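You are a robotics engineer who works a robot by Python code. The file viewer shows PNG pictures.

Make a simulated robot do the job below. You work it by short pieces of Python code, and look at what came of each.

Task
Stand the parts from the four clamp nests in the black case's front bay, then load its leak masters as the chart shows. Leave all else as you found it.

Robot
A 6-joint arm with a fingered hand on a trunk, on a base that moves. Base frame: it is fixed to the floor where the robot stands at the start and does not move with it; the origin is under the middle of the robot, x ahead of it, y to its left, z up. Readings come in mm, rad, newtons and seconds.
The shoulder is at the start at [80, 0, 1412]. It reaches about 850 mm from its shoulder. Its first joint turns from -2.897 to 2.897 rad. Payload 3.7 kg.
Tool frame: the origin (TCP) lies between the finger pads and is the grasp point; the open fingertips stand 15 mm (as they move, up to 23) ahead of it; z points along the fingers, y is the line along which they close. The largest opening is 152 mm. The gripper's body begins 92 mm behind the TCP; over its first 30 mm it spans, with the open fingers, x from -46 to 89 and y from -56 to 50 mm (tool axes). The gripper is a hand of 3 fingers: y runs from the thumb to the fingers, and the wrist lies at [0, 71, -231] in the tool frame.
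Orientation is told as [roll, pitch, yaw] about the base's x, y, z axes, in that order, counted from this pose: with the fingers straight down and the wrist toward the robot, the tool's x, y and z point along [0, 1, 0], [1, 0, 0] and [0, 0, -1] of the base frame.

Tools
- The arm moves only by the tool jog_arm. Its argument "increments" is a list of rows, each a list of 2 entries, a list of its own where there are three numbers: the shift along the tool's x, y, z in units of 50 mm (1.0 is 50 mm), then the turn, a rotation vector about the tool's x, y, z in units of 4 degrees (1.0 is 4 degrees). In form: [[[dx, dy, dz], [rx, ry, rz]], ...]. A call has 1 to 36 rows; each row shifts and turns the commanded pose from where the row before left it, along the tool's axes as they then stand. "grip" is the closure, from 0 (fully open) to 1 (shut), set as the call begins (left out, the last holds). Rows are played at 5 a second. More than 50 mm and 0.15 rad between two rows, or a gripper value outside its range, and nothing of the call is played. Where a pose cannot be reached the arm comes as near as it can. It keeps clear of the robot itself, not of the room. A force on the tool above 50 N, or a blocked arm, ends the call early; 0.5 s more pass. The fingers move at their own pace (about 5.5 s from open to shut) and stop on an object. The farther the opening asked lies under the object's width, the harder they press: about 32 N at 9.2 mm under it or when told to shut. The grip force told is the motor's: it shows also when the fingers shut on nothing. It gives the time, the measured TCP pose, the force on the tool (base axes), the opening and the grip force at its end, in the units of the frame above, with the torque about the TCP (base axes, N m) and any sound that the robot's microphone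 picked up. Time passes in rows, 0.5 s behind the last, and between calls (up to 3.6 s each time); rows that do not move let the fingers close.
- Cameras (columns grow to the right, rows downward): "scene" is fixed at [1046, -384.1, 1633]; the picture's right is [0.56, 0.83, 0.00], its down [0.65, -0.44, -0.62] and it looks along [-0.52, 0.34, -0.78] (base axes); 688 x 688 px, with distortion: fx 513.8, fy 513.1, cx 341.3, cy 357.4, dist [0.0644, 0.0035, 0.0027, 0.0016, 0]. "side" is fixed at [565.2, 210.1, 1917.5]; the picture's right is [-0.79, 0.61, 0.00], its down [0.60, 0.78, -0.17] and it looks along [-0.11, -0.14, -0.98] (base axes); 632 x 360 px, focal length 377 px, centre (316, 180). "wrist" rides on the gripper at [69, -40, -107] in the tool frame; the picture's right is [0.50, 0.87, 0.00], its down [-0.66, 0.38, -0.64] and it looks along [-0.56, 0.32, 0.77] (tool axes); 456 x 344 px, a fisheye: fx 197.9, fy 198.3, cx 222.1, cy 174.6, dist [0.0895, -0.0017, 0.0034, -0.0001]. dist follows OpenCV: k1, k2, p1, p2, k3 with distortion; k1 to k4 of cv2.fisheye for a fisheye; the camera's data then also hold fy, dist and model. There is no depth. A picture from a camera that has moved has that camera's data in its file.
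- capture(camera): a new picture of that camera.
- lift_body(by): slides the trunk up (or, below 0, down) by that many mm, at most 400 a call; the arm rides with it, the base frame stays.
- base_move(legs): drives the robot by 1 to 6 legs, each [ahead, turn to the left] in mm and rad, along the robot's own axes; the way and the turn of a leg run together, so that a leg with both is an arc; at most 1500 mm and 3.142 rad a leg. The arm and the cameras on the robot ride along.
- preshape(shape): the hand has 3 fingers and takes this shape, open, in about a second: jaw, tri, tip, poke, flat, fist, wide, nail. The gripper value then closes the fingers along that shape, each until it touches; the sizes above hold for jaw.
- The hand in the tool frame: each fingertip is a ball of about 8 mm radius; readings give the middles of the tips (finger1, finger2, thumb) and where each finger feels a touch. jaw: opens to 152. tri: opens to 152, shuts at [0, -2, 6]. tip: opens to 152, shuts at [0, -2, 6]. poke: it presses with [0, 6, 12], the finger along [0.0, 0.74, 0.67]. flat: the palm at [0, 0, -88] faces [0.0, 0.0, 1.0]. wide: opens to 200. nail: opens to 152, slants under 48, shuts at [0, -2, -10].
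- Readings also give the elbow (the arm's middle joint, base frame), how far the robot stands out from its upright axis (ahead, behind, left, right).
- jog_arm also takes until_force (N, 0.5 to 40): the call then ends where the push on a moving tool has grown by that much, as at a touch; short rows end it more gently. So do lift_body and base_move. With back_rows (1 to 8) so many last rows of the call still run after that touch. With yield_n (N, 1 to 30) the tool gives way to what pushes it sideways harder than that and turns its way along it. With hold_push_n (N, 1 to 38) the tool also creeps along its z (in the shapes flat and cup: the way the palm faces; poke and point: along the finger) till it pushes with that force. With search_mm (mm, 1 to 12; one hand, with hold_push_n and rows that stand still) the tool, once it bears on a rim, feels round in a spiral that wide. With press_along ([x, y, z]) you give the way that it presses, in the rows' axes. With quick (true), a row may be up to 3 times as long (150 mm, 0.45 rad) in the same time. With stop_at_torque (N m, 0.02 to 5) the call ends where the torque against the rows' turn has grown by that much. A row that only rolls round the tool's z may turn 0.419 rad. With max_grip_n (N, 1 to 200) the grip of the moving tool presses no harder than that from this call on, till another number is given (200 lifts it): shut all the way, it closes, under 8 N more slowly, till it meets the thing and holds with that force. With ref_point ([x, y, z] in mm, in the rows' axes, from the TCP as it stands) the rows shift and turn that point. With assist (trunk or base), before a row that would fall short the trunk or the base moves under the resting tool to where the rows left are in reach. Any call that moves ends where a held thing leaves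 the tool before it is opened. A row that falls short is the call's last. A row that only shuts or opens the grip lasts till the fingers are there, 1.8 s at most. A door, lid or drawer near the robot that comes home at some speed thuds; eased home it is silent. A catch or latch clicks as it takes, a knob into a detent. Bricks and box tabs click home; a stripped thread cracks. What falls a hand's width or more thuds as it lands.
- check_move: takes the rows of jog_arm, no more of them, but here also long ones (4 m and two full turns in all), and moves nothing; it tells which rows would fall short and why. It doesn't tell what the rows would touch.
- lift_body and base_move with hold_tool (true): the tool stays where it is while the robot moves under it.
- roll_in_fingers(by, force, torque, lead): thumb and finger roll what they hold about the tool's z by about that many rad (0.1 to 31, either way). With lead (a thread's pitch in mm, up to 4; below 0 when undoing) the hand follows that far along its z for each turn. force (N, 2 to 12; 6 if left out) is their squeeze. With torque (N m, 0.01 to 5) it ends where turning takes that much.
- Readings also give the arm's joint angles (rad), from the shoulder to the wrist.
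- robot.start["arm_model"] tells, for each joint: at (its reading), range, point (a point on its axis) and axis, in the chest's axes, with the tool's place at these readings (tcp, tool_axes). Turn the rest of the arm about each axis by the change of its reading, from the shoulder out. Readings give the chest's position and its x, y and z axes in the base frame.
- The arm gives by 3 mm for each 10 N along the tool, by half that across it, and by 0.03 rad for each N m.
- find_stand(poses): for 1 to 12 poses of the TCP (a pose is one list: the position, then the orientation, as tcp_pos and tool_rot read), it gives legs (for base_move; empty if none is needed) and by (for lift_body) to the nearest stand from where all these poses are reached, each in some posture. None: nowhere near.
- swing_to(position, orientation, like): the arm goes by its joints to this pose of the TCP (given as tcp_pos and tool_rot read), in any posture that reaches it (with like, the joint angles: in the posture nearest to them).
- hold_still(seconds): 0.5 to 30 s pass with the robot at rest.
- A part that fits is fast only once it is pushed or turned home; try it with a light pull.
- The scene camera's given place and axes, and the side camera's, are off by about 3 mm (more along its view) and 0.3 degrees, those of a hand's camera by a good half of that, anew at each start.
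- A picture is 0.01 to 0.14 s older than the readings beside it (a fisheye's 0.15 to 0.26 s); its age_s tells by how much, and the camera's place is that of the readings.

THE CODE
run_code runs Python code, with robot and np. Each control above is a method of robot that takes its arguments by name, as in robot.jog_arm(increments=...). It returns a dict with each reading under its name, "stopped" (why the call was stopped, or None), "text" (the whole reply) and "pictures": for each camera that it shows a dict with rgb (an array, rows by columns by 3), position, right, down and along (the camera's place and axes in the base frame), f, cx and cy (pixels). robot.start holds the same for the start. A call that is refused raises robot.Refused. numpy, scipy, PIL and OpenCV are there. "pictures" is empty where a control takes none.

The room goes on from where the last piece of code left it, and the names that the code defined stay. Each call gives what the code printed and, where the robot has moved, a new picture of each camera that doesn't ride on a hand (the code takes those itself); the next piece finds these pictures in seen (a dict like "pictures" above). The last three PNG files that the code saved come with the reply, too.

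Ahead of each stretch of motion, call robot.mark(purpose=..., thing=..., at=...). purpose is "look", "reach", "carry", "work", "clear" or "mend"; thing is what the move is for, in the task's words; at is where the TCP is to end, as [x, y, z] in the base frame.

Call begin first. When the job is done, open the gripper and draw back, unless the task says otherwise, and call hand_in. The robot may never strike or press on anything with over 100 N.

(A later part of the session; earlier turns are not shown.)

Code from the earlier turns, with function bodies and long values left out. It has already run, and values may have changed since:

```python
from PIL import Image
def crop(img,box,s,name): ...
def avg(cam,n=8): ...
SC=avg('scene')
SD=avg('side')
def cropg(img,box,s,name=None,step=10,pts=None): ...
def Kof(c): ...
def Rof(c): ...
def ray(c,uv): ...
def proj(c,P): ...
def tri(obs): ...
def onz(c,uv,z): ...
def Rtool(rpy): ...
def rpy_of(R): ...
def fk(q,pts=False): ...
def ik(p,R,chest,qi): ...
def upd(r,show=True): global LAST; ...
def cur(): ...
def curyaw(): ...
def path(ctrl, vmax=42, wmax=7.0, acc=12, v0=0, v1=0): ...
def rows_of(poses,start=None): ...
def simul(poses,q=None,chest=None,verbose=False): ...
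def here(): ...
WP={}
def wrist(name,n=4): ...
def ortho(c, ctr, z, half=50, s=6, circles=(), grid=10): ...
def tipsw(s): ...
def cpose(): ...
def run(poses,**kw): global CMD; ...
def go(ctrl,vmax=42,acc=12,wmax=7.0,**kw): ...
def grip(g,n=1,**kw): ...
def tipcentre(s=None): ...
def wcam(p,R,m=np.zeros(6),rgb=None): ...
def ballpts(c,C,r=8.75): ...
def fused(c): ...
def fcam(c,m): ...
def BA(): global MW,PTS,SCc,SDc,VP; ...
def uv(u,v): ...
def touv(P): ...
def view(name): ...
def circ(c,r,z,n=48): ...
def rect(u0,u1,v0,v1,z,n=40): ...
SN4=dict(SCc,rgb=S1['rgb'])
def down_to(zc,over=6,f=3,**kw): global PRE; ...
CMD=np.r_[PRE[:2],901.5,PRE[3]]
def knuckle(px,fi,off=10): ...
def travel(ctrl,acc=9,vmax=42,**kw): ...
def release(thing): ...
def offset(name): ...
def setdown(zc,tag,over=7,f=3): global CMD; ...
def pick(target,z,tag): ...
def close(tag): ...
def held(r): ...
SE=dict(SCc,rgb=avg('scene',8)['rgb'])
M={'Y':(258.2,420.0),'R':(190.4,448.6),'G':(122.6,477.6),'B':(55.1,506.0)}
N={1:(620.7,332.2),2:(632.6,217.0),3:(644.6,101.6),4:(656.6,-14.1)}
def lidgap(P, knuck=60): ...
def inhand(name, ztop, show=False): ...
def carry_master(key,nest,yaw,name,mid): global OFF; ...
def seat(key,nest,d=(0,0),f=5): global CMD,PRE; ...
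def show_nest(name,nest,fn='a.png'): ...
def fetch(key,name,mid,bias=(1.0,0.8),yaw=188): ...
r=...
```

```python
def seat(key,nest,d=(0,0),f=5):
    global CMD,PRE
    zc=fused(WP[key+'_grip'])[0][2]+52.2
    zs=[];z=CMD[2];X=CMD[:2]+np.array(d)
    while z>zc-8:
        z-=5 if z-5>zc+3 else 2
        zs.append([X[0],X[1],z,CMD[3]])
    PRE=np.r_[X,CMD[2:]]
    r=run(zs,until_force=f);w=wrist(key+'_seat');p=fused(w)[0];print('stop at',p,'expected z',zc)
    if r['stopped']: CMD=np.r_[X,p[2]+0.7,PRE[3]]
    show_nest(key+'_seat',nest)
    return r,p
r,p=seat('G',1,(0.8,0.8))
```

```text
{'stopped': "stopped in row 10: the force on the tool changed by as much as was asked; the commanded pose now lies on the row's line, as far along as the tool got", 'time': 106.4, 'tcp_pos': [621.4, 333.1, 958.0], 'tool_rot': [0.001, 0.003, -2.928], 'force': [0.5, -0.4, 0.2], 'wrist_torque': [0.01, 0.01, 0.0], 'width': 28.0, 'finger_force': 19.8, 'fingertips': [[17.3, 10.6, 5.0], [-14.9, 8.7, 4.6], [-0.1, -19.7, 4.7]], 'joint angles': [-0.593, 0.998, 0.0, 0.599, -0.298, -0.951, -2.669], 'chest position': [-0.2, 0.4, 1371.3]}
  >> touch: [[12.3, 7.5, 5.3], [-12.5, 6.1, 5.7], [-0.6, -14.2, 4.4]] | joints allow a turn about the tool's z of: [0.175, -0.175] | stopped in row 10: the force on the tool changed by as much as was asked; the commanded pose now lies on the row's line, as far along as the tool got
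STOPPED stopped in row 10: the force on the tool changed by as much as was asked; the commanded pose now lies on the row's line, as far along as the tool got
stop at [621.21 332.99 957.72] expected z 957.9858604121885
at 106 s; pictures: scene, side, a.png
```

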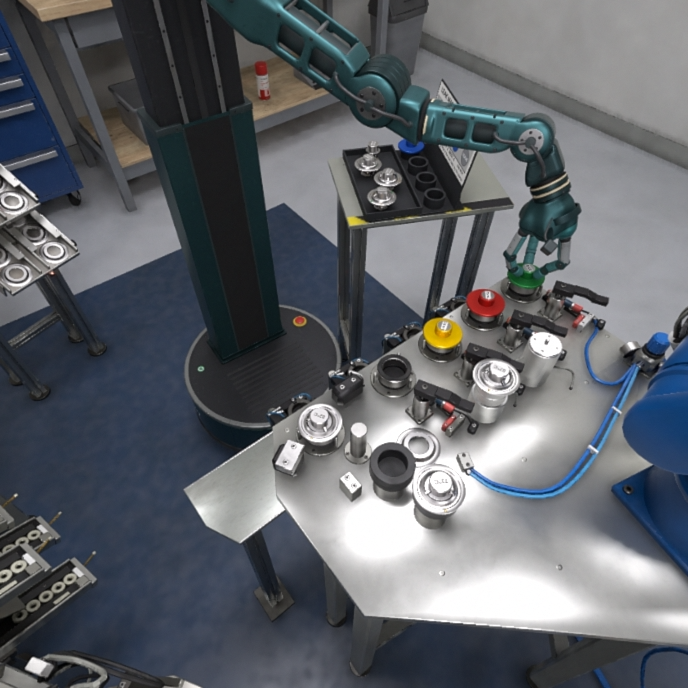

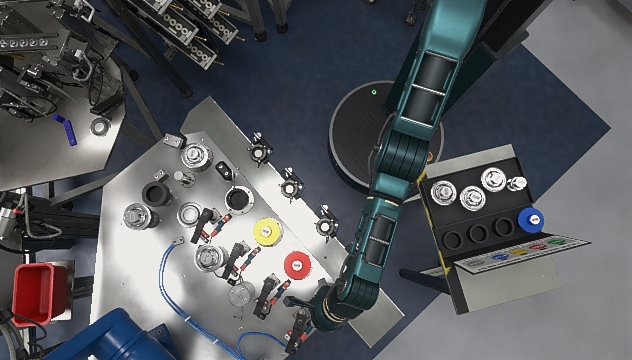

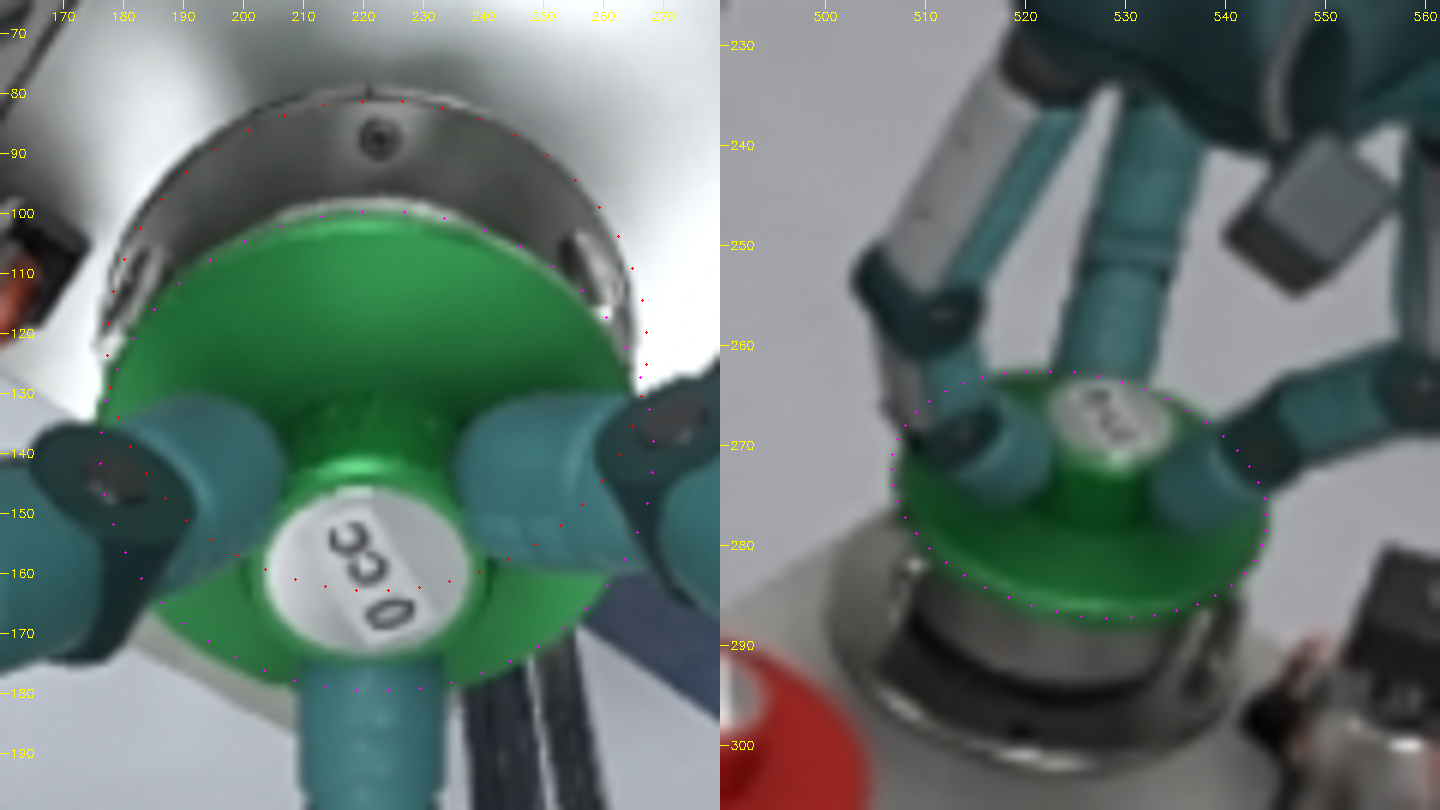

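```python
r=release('green leak master');wrist('G_rel');show_nest('G_rel',1,'b.png')
r=fetch('B','blue',[[400,345,995,194],[135,430,965,194]],bias=(1.2,0.8),yaw=189)
if held(r):
    r=carry_master('B',4,142,'blue',[[150,405,972,196],[470,160,1020,167]])
```

```text
{'stopped': None, 'time': 107.6, 'tcp_pos': [619.9, 332.5, 955.5], 'tool_rot': [0.003, 0.003, -2.928], 'force': [0.0, 0.5, 0.0], 'wrist_torque': [-0.02, 0.02, 0.0], 'width': 46.8, 'finger_force': 0.1, 'fingertips': [[26.7, 15.2, 5.7], [-27.7, 15.6, 6.3], [-0.2, -31.3, 5.6]], 'joint angles': [-0.592, 0.99, 0.0, 0.616, -0.297, -0.962, -2.674], 'chest position': [0.2, 0.7, 1371.4]}
  >> mean force: [-0.04, 0.12, 0.66] | joints allow a turn about the tool's z of: [0.175, -0.175]
  meas-cmd [-2.06 -0.19 -2.92  3.    3.    0.24]
lid gap 8.603545892611066
rows 23 maxerr 0.0 qmin [-1.76  0.4   0.    0.61 -0.74 -1.89 -2.74] qmax [-0.59  1.    0.    1.87 -0.27 -0.97 -1.66] maxstep 0.20
{'stopped': None, 'time': 112.7, 'tcp_pos': [56.6, 506.2, 908.2], 'tool_rot': [0.002, -0.006, -2.986], 'force': [-0.5, 1.2, 0.6], 'wrist_torque': [-0.02, 0.0, 0.08], 'width': 46.9, 'finger_force': 0.1, 'fingertips': [[27.0, 16.3, 6.3], [-27.7, 15.6, 6.3], [-0.2, -31.3, 5.6]], 'joint angles': [-1.754, 0.674, 0.0, 1.072, -0.702, -1.723, -1.662], 'chest position': [0.1, 0.8, 1371.4]}
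  >> joints allow a turn about the tool's z of: [0.873, -1.222]
  meas-cmd [ 0.3  -0.6   2.4   2.   -6.   -0.09]
{'stopped': None, 'time': 114.3, 'tcp_pos': [57.2, 507.1, 905.9], 'tool_rot': [0.002, -0.006, -2.986], 'force': [-0.8, -1.1, 0.3], 'wrist_torque': [-0.01, 0.0, -0.04], 'width': 23.8, 'finger_force': 14.8, 'fingertips': [[17.2, 9.5, 4.4], [-17.1, 9.8, 5.7], [-0.2, -18.3, 6.3]], 'joint angles': [-1.754, 0.674, 0.0, 1.068, -0.703, -1.721, -1.66], 'chest position': [0.1, 0.9, 1371.4]}
  >> mean force: [-0.03, 0.11, 0.11] | touch: [[11.7, 7.6, 5.0], [-12.7, 7.0, 5.9], [-0.5, -14.1, 6.3]] | joints allow a turn about the tool's z of: [0.873, -1.222]
  meas-cmd [ 0.9   0.3   0.1   2.   -6.   -0.09]
[-0.03  0.94 19.24] [ 56.55 506.08 907.58] [ 56.52 506.64 906.26]
in hand [-0.94  1.19 11.53] 48
master was at [ 55.19 507.39 906.27]
lid gap 9.371417021644106
rows 27 maxerr 0.0 qmin [-1.76  0.27  0.    1.09 -0.74 -1.95 -2.67] qmax [-0.05  0.8   0.    2.17 -0.42 -1.4  -1.67] maxstep 0.17
{'stopped': None, 'time': 120.2, 'tcp_pos': [656.3, -16.5, 989.4], 'tool_rot': [-0.003, -0.002, 2.482], 'force': [-1.1, -1.3, -1.7], 'wrist_torque': [-0.02, -0.01, 0.0], 'width': 24.2, 'finger_force': 19.5, 'fingertips': [[17.2, 9.5, 4.4], [-17.0, 9.4, 6.1], [-0.2, -18.3, 6.3]], 'joint angles': [-0.051, 0.782, 0.0, 1.171, -0.436, -1.403, -2.48], 'chest position': [0.8, 0.6, 1372.1]}
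  >> touch: [[12.1, 7.2, 4.6], [-12.4, 7.5, 6.4], [0.4, -14.0, 5.8]] | joints allow a turn about the tool's z of: [1.047, -0.349]
  meas-cmd [-1.16 -0.92  1.4  -3.   -2.    0.21]
in hand [-0.98  1.17 11.51] 48
master at [656.33 -14.63 989.18] nest (656.6, -14.1)
at 120 s; pictures: scene, side, b.png, c.png, a.png
```

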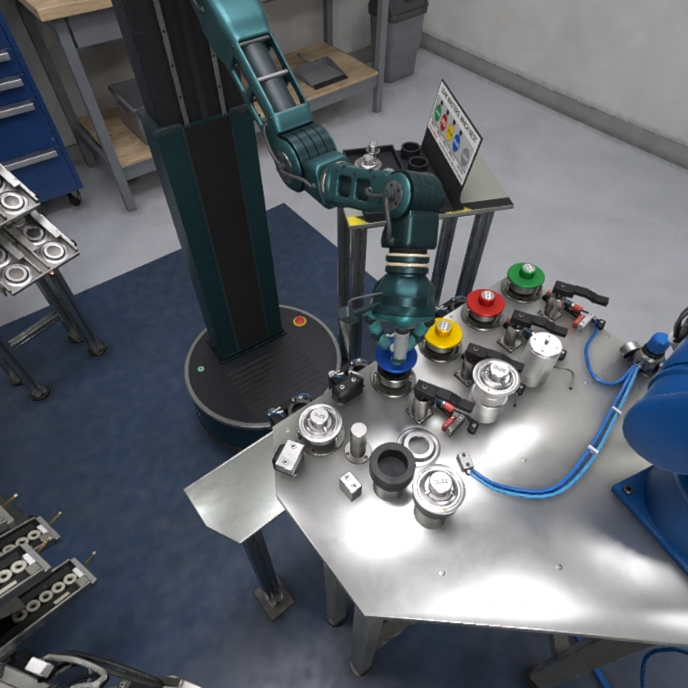

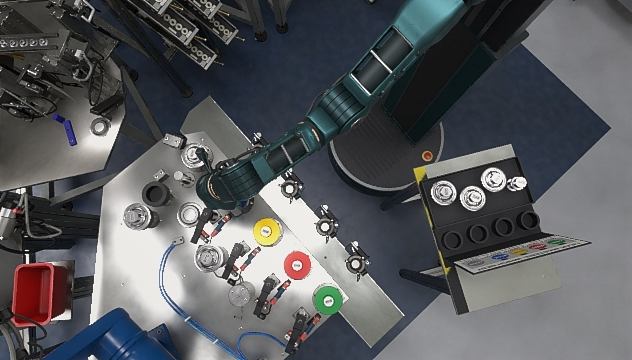

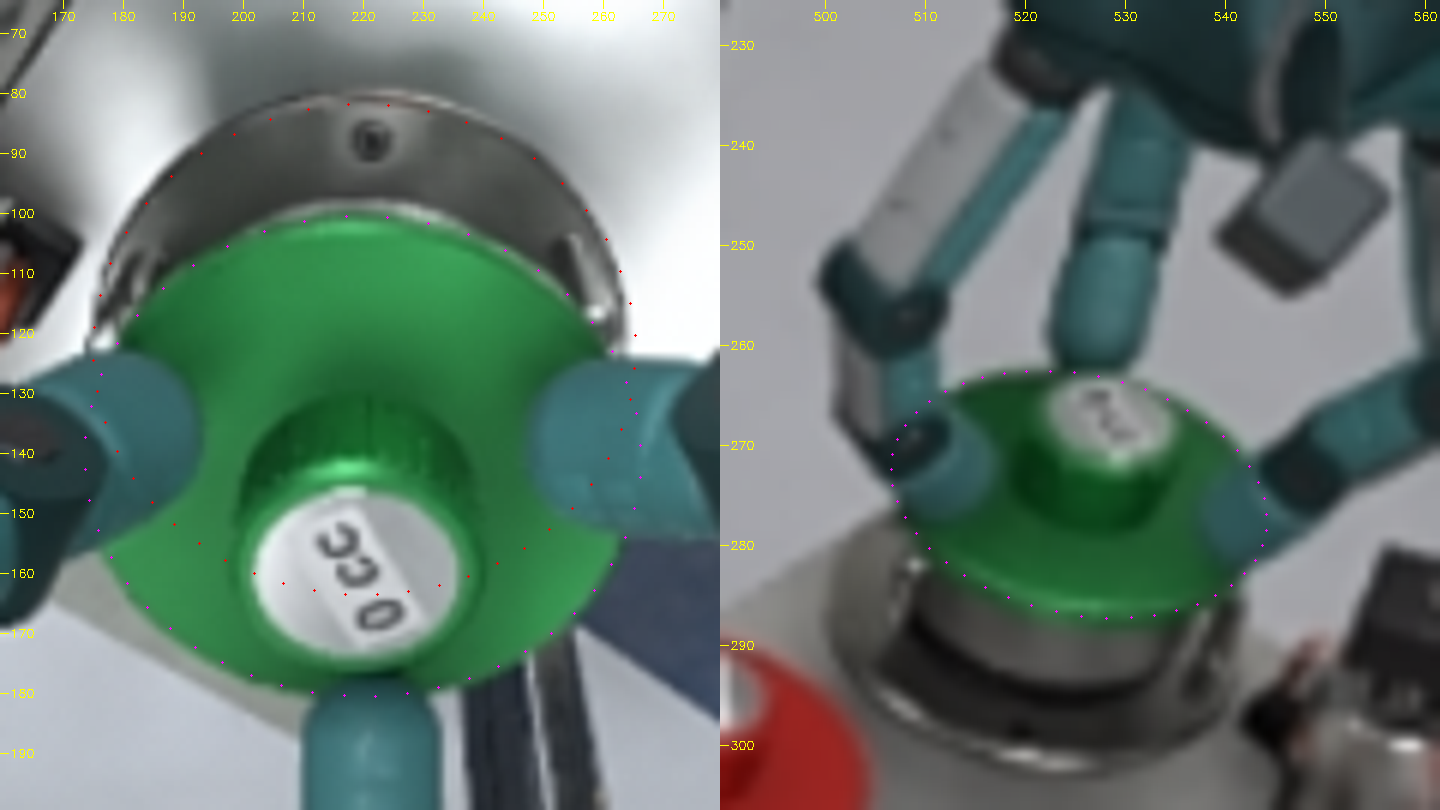

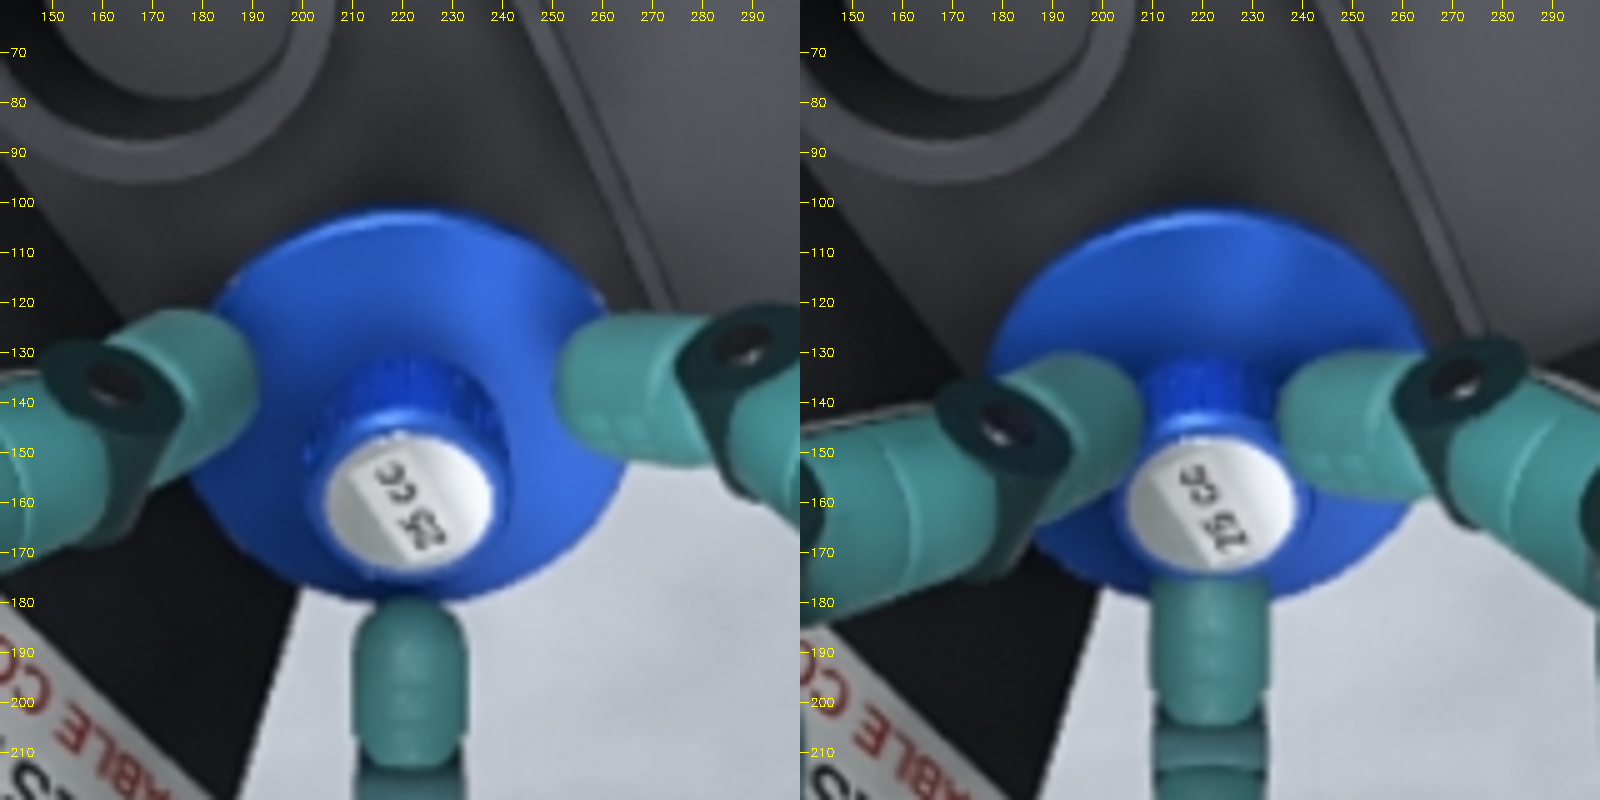

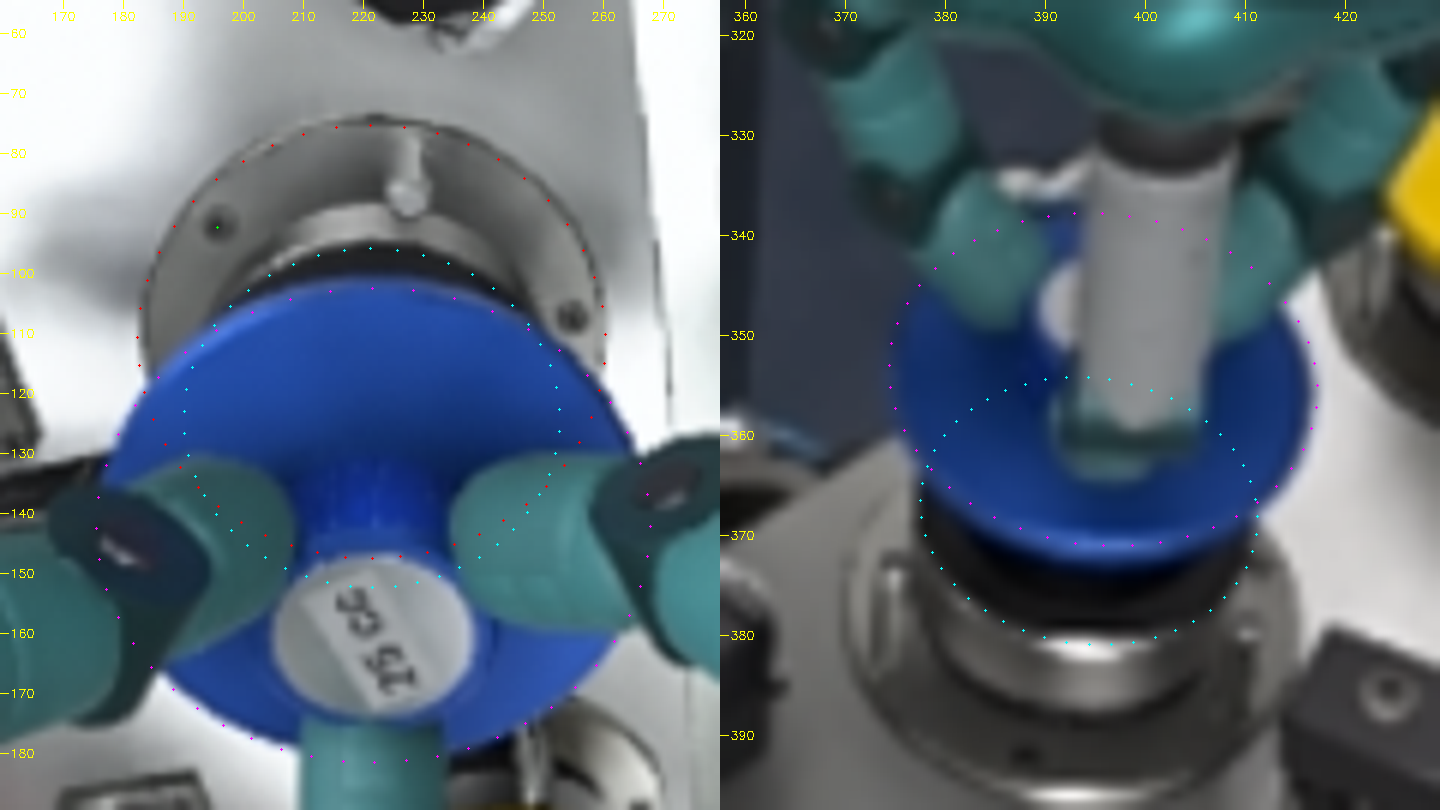

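```python
r,p=seat('B',4,(0,0))
if r['stopped'] and abs(p[2]-958.6)<2:
    r=release('blue leak master');wrist('B_rel');show_nest('B_rel',4,'a.png')
    x,y,z,a=CMD
    robot.mark(purpose='clear',thing='blue leak master',at=[500,-110,1020])
    ctrl=[[x,y,z+20,a],[x,y,z+70,a],[500,-110,1020,135]]
    P=path([CMD]+ctrl,acc=8,vmax=30);simul(P,verbose=True)
```

```text
{'stopped': "stopped in row 10: the force on the tool changed by as much as was asked; the commanded pose now lies on the row's line, as far along as the tool got", 'time': 122.7, 'tcp_pos': [657.2, -15.9, 959.2], 'tool_rot': [-0.007, 0.003, 2.485], 'force': [0.6, 0.3, 0.1], 'wrist_torque': [-0.01, -0.01, 0.0], 'width': 24.0, 'finger_force': 20.0, 'fingertips': [[17.2, 9.5, 4.4], [-17.0, 9.4, 6.1], [-0.2, -18.3, 6.3]], 'joint angles': [-0.049, 0.757, 0.0, 1.103, -0.443, -1.312, -2.44], 'chest position': [0.5, 0.9, 1372.0]}
  >> touch: [[12.3, 6.9, 5.3], [-12.4, 6.2, 5.6], [-0.2, -13.5, 6.3]] | joints allow a turn about the tool's z of: [0.873, -0.524] | stopped in row 10: the force on the tool changed by as much as was asked; the commanded pose now lies on the row's line, as far along as the tool got
STOPPED stopped in row 10: the force on the tool changed by as much as was asked; the commanded pose now lies on the row's line, as far along as the tool got
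stop at [657.5  -16.51 958.61] expected z 958.4591822905521
{'stopped': None, 'time': 124.0, 'tcp_pos': [657.5, -15.6, 957.9], 'tool_rot': [0.002, 0.002, 2.474], 'force': [0.0, -0.1, -0.1], 'wrist_torque': [-0.02, 0.01, -0.02], 'width': 48.6, 'finger_force': 0.1, 'fingertips': [[27.0, 15.7, 6.0], [-27.8, 16.4, 6.0], [0.1, -32.3, 5.0]], 'joint angles': [-0.054, 0.761, 0.0, 1.091, -0.456, -1.316, -2.429], 'chest position': [0.4, 0.7, 1372.1]}
  >> mean force: [0.36, 0.7, 0.7] | joints allow a turn about the tool's z of: [0.873, -0.524]
  meas-cmd [ 0.04 -0.02 -1.41  2.    2.   -0.25]
[657.46 -15.58 963.2  142.  ] [-0.05  0.76  0.    1.1  -0.45 -1.33 -2.44] 0.0 [ 341.64   14.49 1150.21]
[657.46 -15.58 974.33 142.  ] [-0.05  0.77  0.    1.13 -0.45 -1.36 -2.46] 0.0 [ 343.33   14.58 1152.21]
[657.46 -15.58 992.7  142.  ] [-0.05  0.79  0.    1.17 -0.44 -1.41 -2.48] 0.0 [ 346.66   14.75 1156.26]
[ 649.58  -20.3  1013.77  141.65] [-0.04  0.78  0.    1.27 -0.44 -1.49 -2.52] 0.0 [ 345.82   12.64 1155.12]
[ 625.73  -34.6  1019.84  140.59] [-0.02  0.72  0.    1.42 -0.43 -1.57 -2.56] 0.0 [ 331.81    5.74 1138.79]
[ 601.32  -49.24 1021.93  139.5 ] [ 0.01  0.66  0.    1.55 -0.43 -1.64 -2.6 ] 0.0 [ 316.99   -1.22 1123.74]
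[ 576.85  -63.92 1022.52  138.42] [ 0.04  0.6   0.    1.67 -0.42 -1.69 -2.63] 0.0 [ 301.94   -8.01 1110.37]
[ 552.37  -78.6  1022.26  137.33] [ 0.07  0.54  0.    1.78 -0.42 -1.73 -2.67] 0.0 [ 286.69  -14.59 1098.49]
[ 530.04  -91.99 1021.52  136.34] [ 0.11  0.5   0.    1.87 -0.41 -1.77 -2.7 ] 0.0 [ 272.6   -20.34 1088.79]
[ 513.83 -101.71 1020.77  135.61] [ 0.14  0.46  0.    1.94 -0.4  -1.79 -2.72] 0.0 [ 262.26  -24.33 1082.36]
[ 503.83 -107.7  1020.22  135.17] [ 0.16  0.44  0.    1.97 -0.4  -1.8  -2.73] 0.0 [ 255.84  -26.7  1078.65]
[ 500. -110. 1020.  135.] [ 0.16  0.43  0.    1.99 -0.4  -1.8  -2.73] 0.0 [ 253.37  -27.59 1077.27]
rows 12 maxerr 0.0 qmin [-0.05  0.43  0.    1.1  -0.45 -1.8  -2.73] qmax [ 0.16  0.79  0.    1.99 -0.4  -1.33 -2.44] maxstep 0.15
at 124 s; pictures: scene, side, a.png
```

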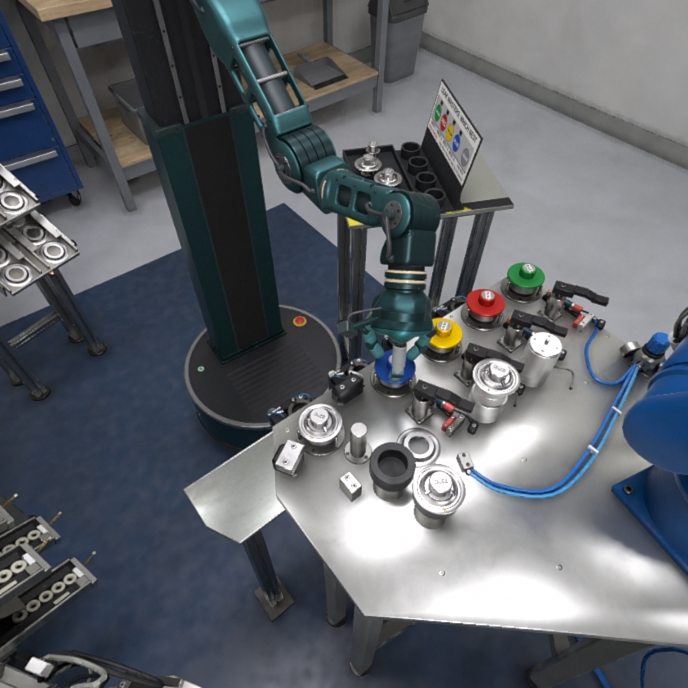

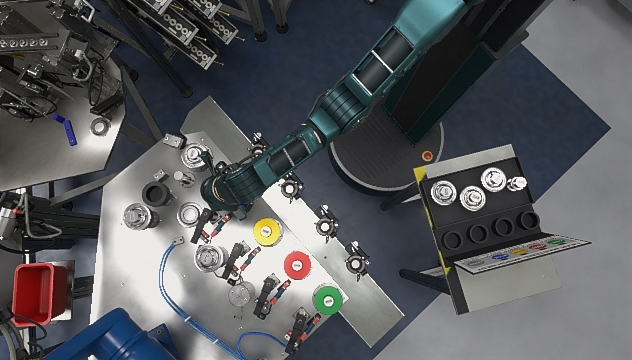

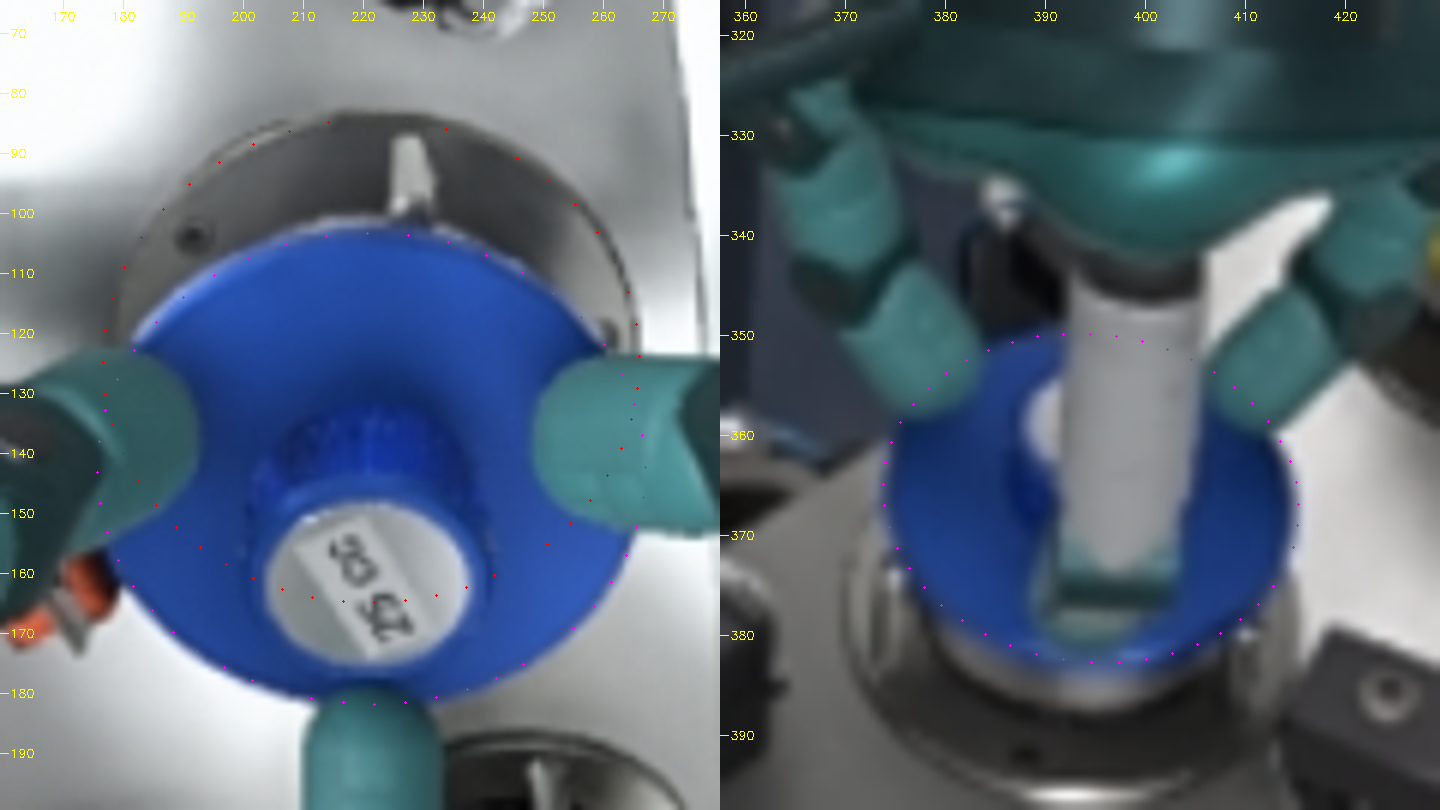

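```python
x,y,z,a=CMD
robot.mark(purpose='clear',thing='blue leak master',at=[480,-180,1030])
r=travel([[x,y,z+20,a],[x,y,z+75,a],[480,-180,1030,122]],acc=8,vmax=24,grip=0.0)
SF=dict(SCc,rgb=avg('scene',8)['rgb']);DF=dict(SDc,rgb=avg('side',8)['rgb'])
pts=[(proj(SF,circ(N[k],35,936.5)),(255,0,255)) for k in N]+[(proj(SF,circ(N[k],11.5,956,16)),(255,0,255)) for k in N]
Image.fromarray(np.hstack([cropg(SF['rgb'],(360,250,560,410),4.5,step=20,pts=pts),cropg(SF['rgb'],(325,75,485,235),4.5,step=20)])).save('a.png')
def dif(a,b):
    a=a.astype(float);b=b.astype(float);b*=np.median(a,(0,1))/np.median(b,(0,1));return np.clip(np.abs(a-b)*3,0,255).astype(np.uint8)
d1=dif(SC['rgb'],SF['rgb']);d2=dif(SD['rgb'],DF['rgb'])
Image.fromarray(np.hstack([d1,np.vstack([d2,np.zeros((328,632,3),np.uint8)])])).save('b.png')
w=wrist('end');cropg(w['rgb'],(0,0,456,344),2.6,'c.png',step=20)
```

```text
rows 16 maxerr 0.0 qmin [-0.05  0.47  0.    1.1  -0.45 -1.84 -2.7 ] qmax [ 0.32  0.8   0.    1.97 -0.44 -1.33 -2.44] maxstep 0.11
{'stopped': None, 'time': 127.4, 'tcp_pos': [478.8, -180.1, 1029.1], 'tool_rot': [0.003, 0.005, 2.129], 'force': [0.0, 0.5, -0.5], 'wrist_torque': [0.02, -0.02, -0.01], 'width': 151.0, 'finger_force': 0.1, 'fingertips': [[71.1, 42.3, 6.0], [-72.9, 42.5, 6.3], [-0.2, -84.4, 6.3]], 'joint angles': [0.319, 0.463, 0.0, 1.974, -0.442, -1.834, -2.7], 'chest position': [0.5, 0.6, 1372.1]}
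  >> joints allow a turn about the tool's z of: [0.524, -0.349]
  meas-cmd [-1.2  -0.1  -0.9   3.    5.   -0.02]
at 127 s; pictures: scene, side, a.png, b.png, c.png
```

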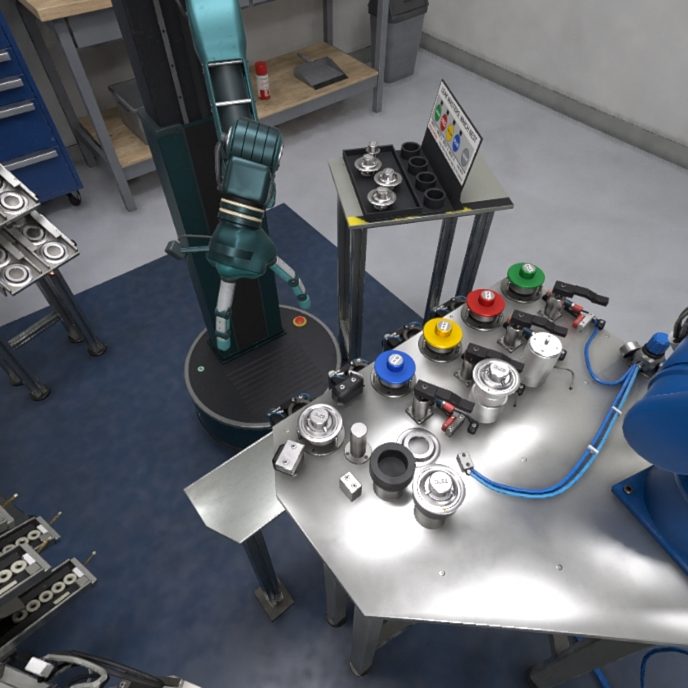

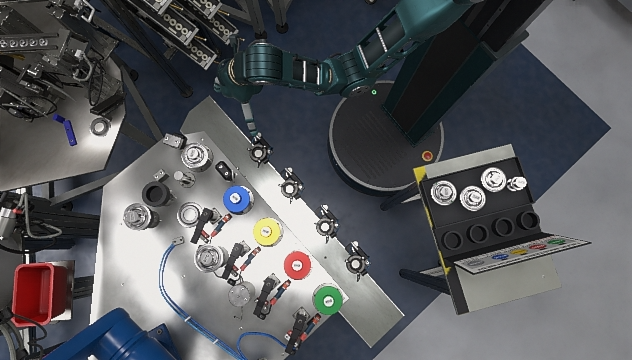

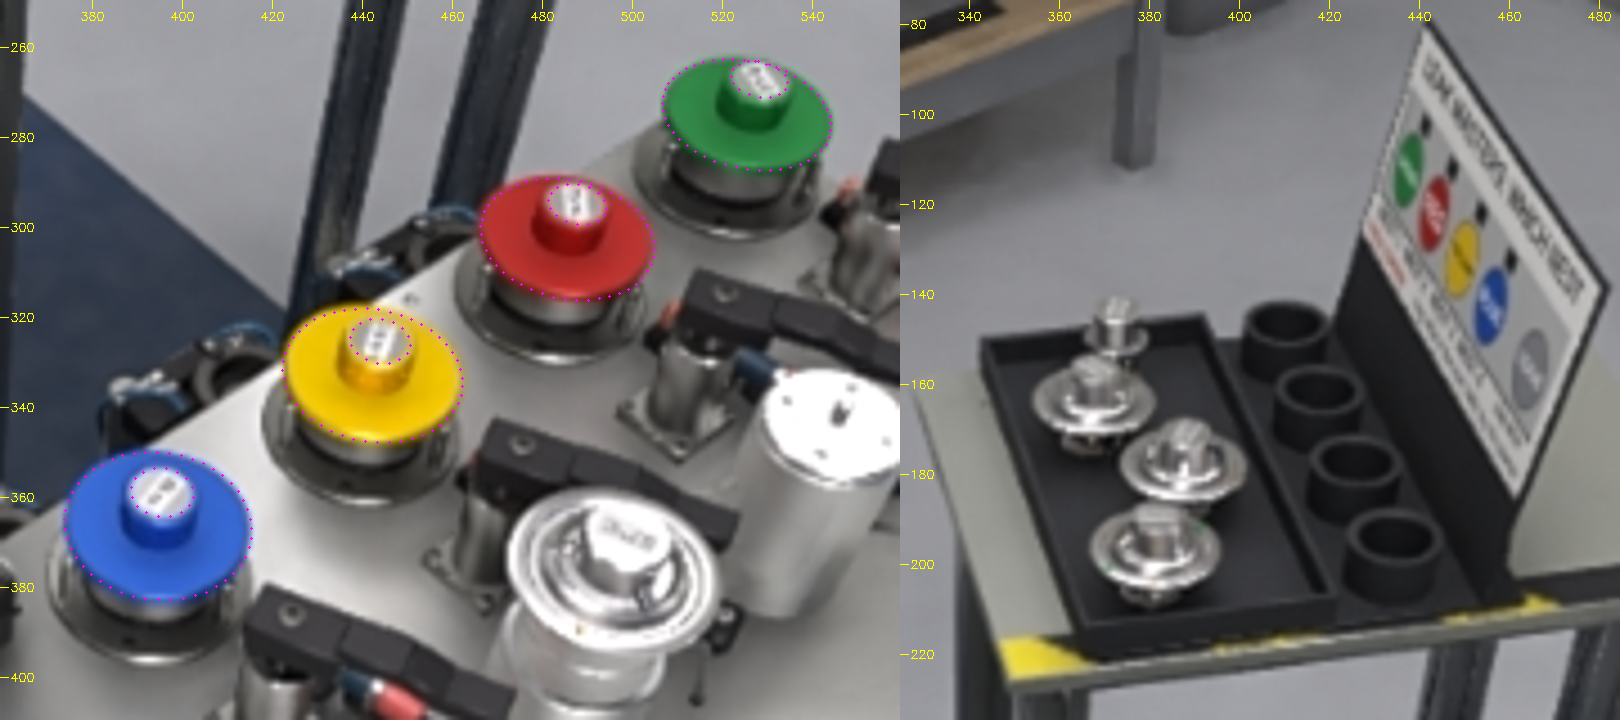

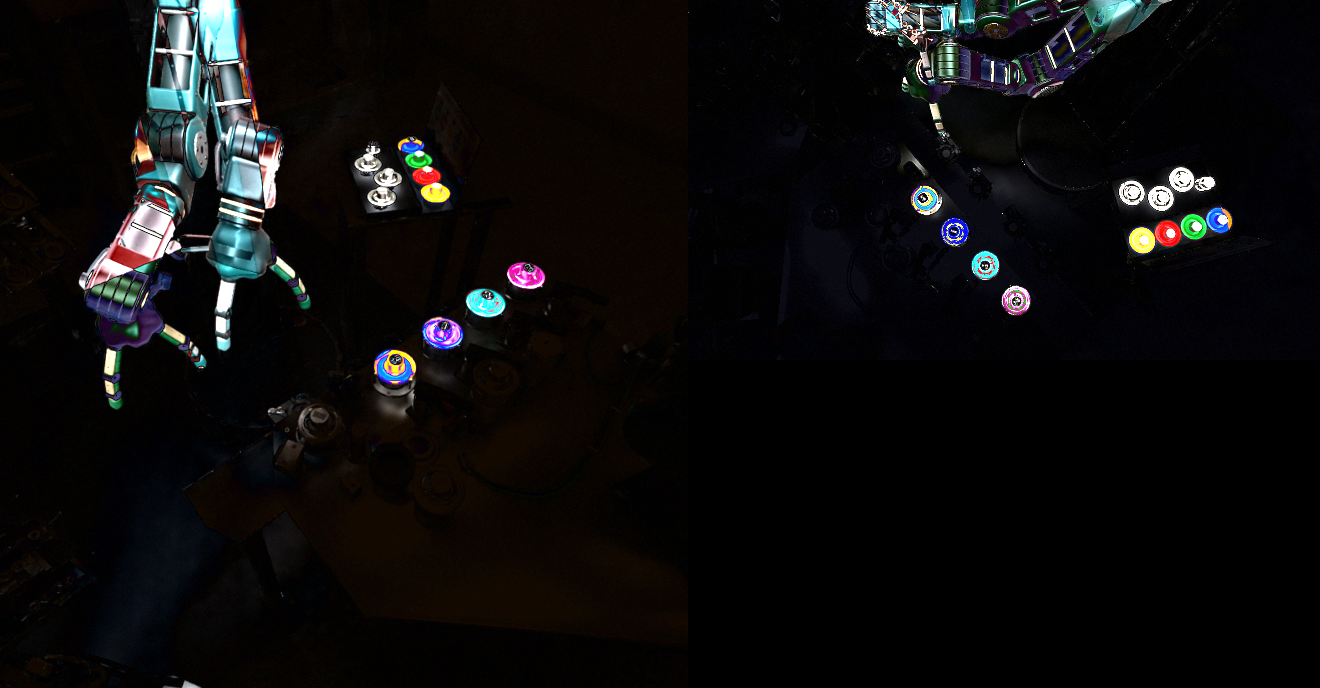

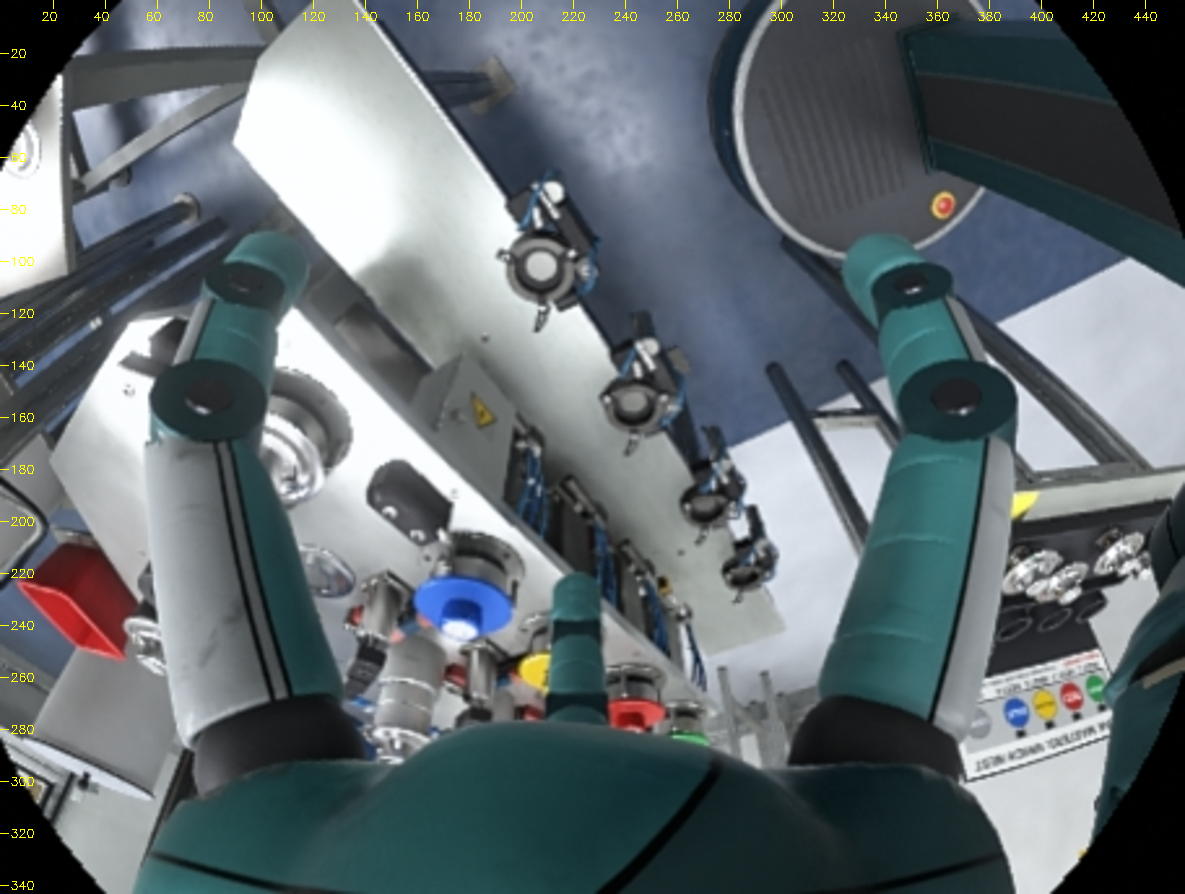

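```python
Image.fromarray(np.vstack([cropg(i['rgb'],(0,630,260,688),5,step=20) for i in (SC,SN4,SE,SF)])).save('a.png')
print(onz(SCc,(180,684),900),onz(SCc,(180,684),1200))
```

```text
[ 866.49 -494.22  900.  ] [ 939.18 -448.31 1200.  ]
at 127 s; pictures: a.png
```

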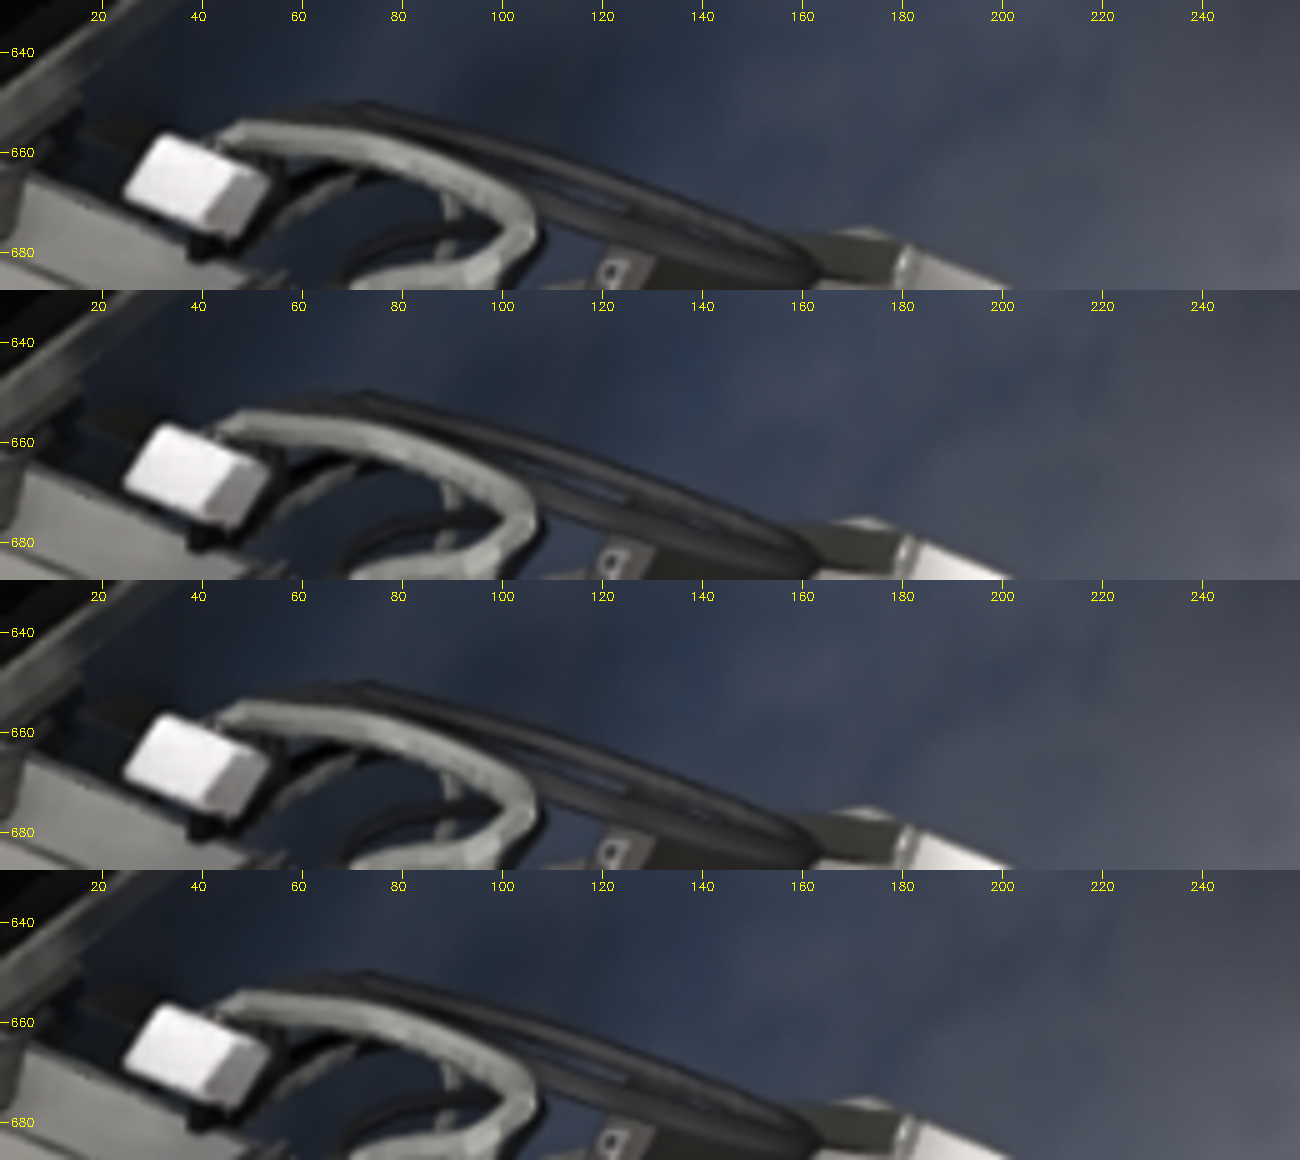

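Request:
hand_in()

```text
Handed in.
```

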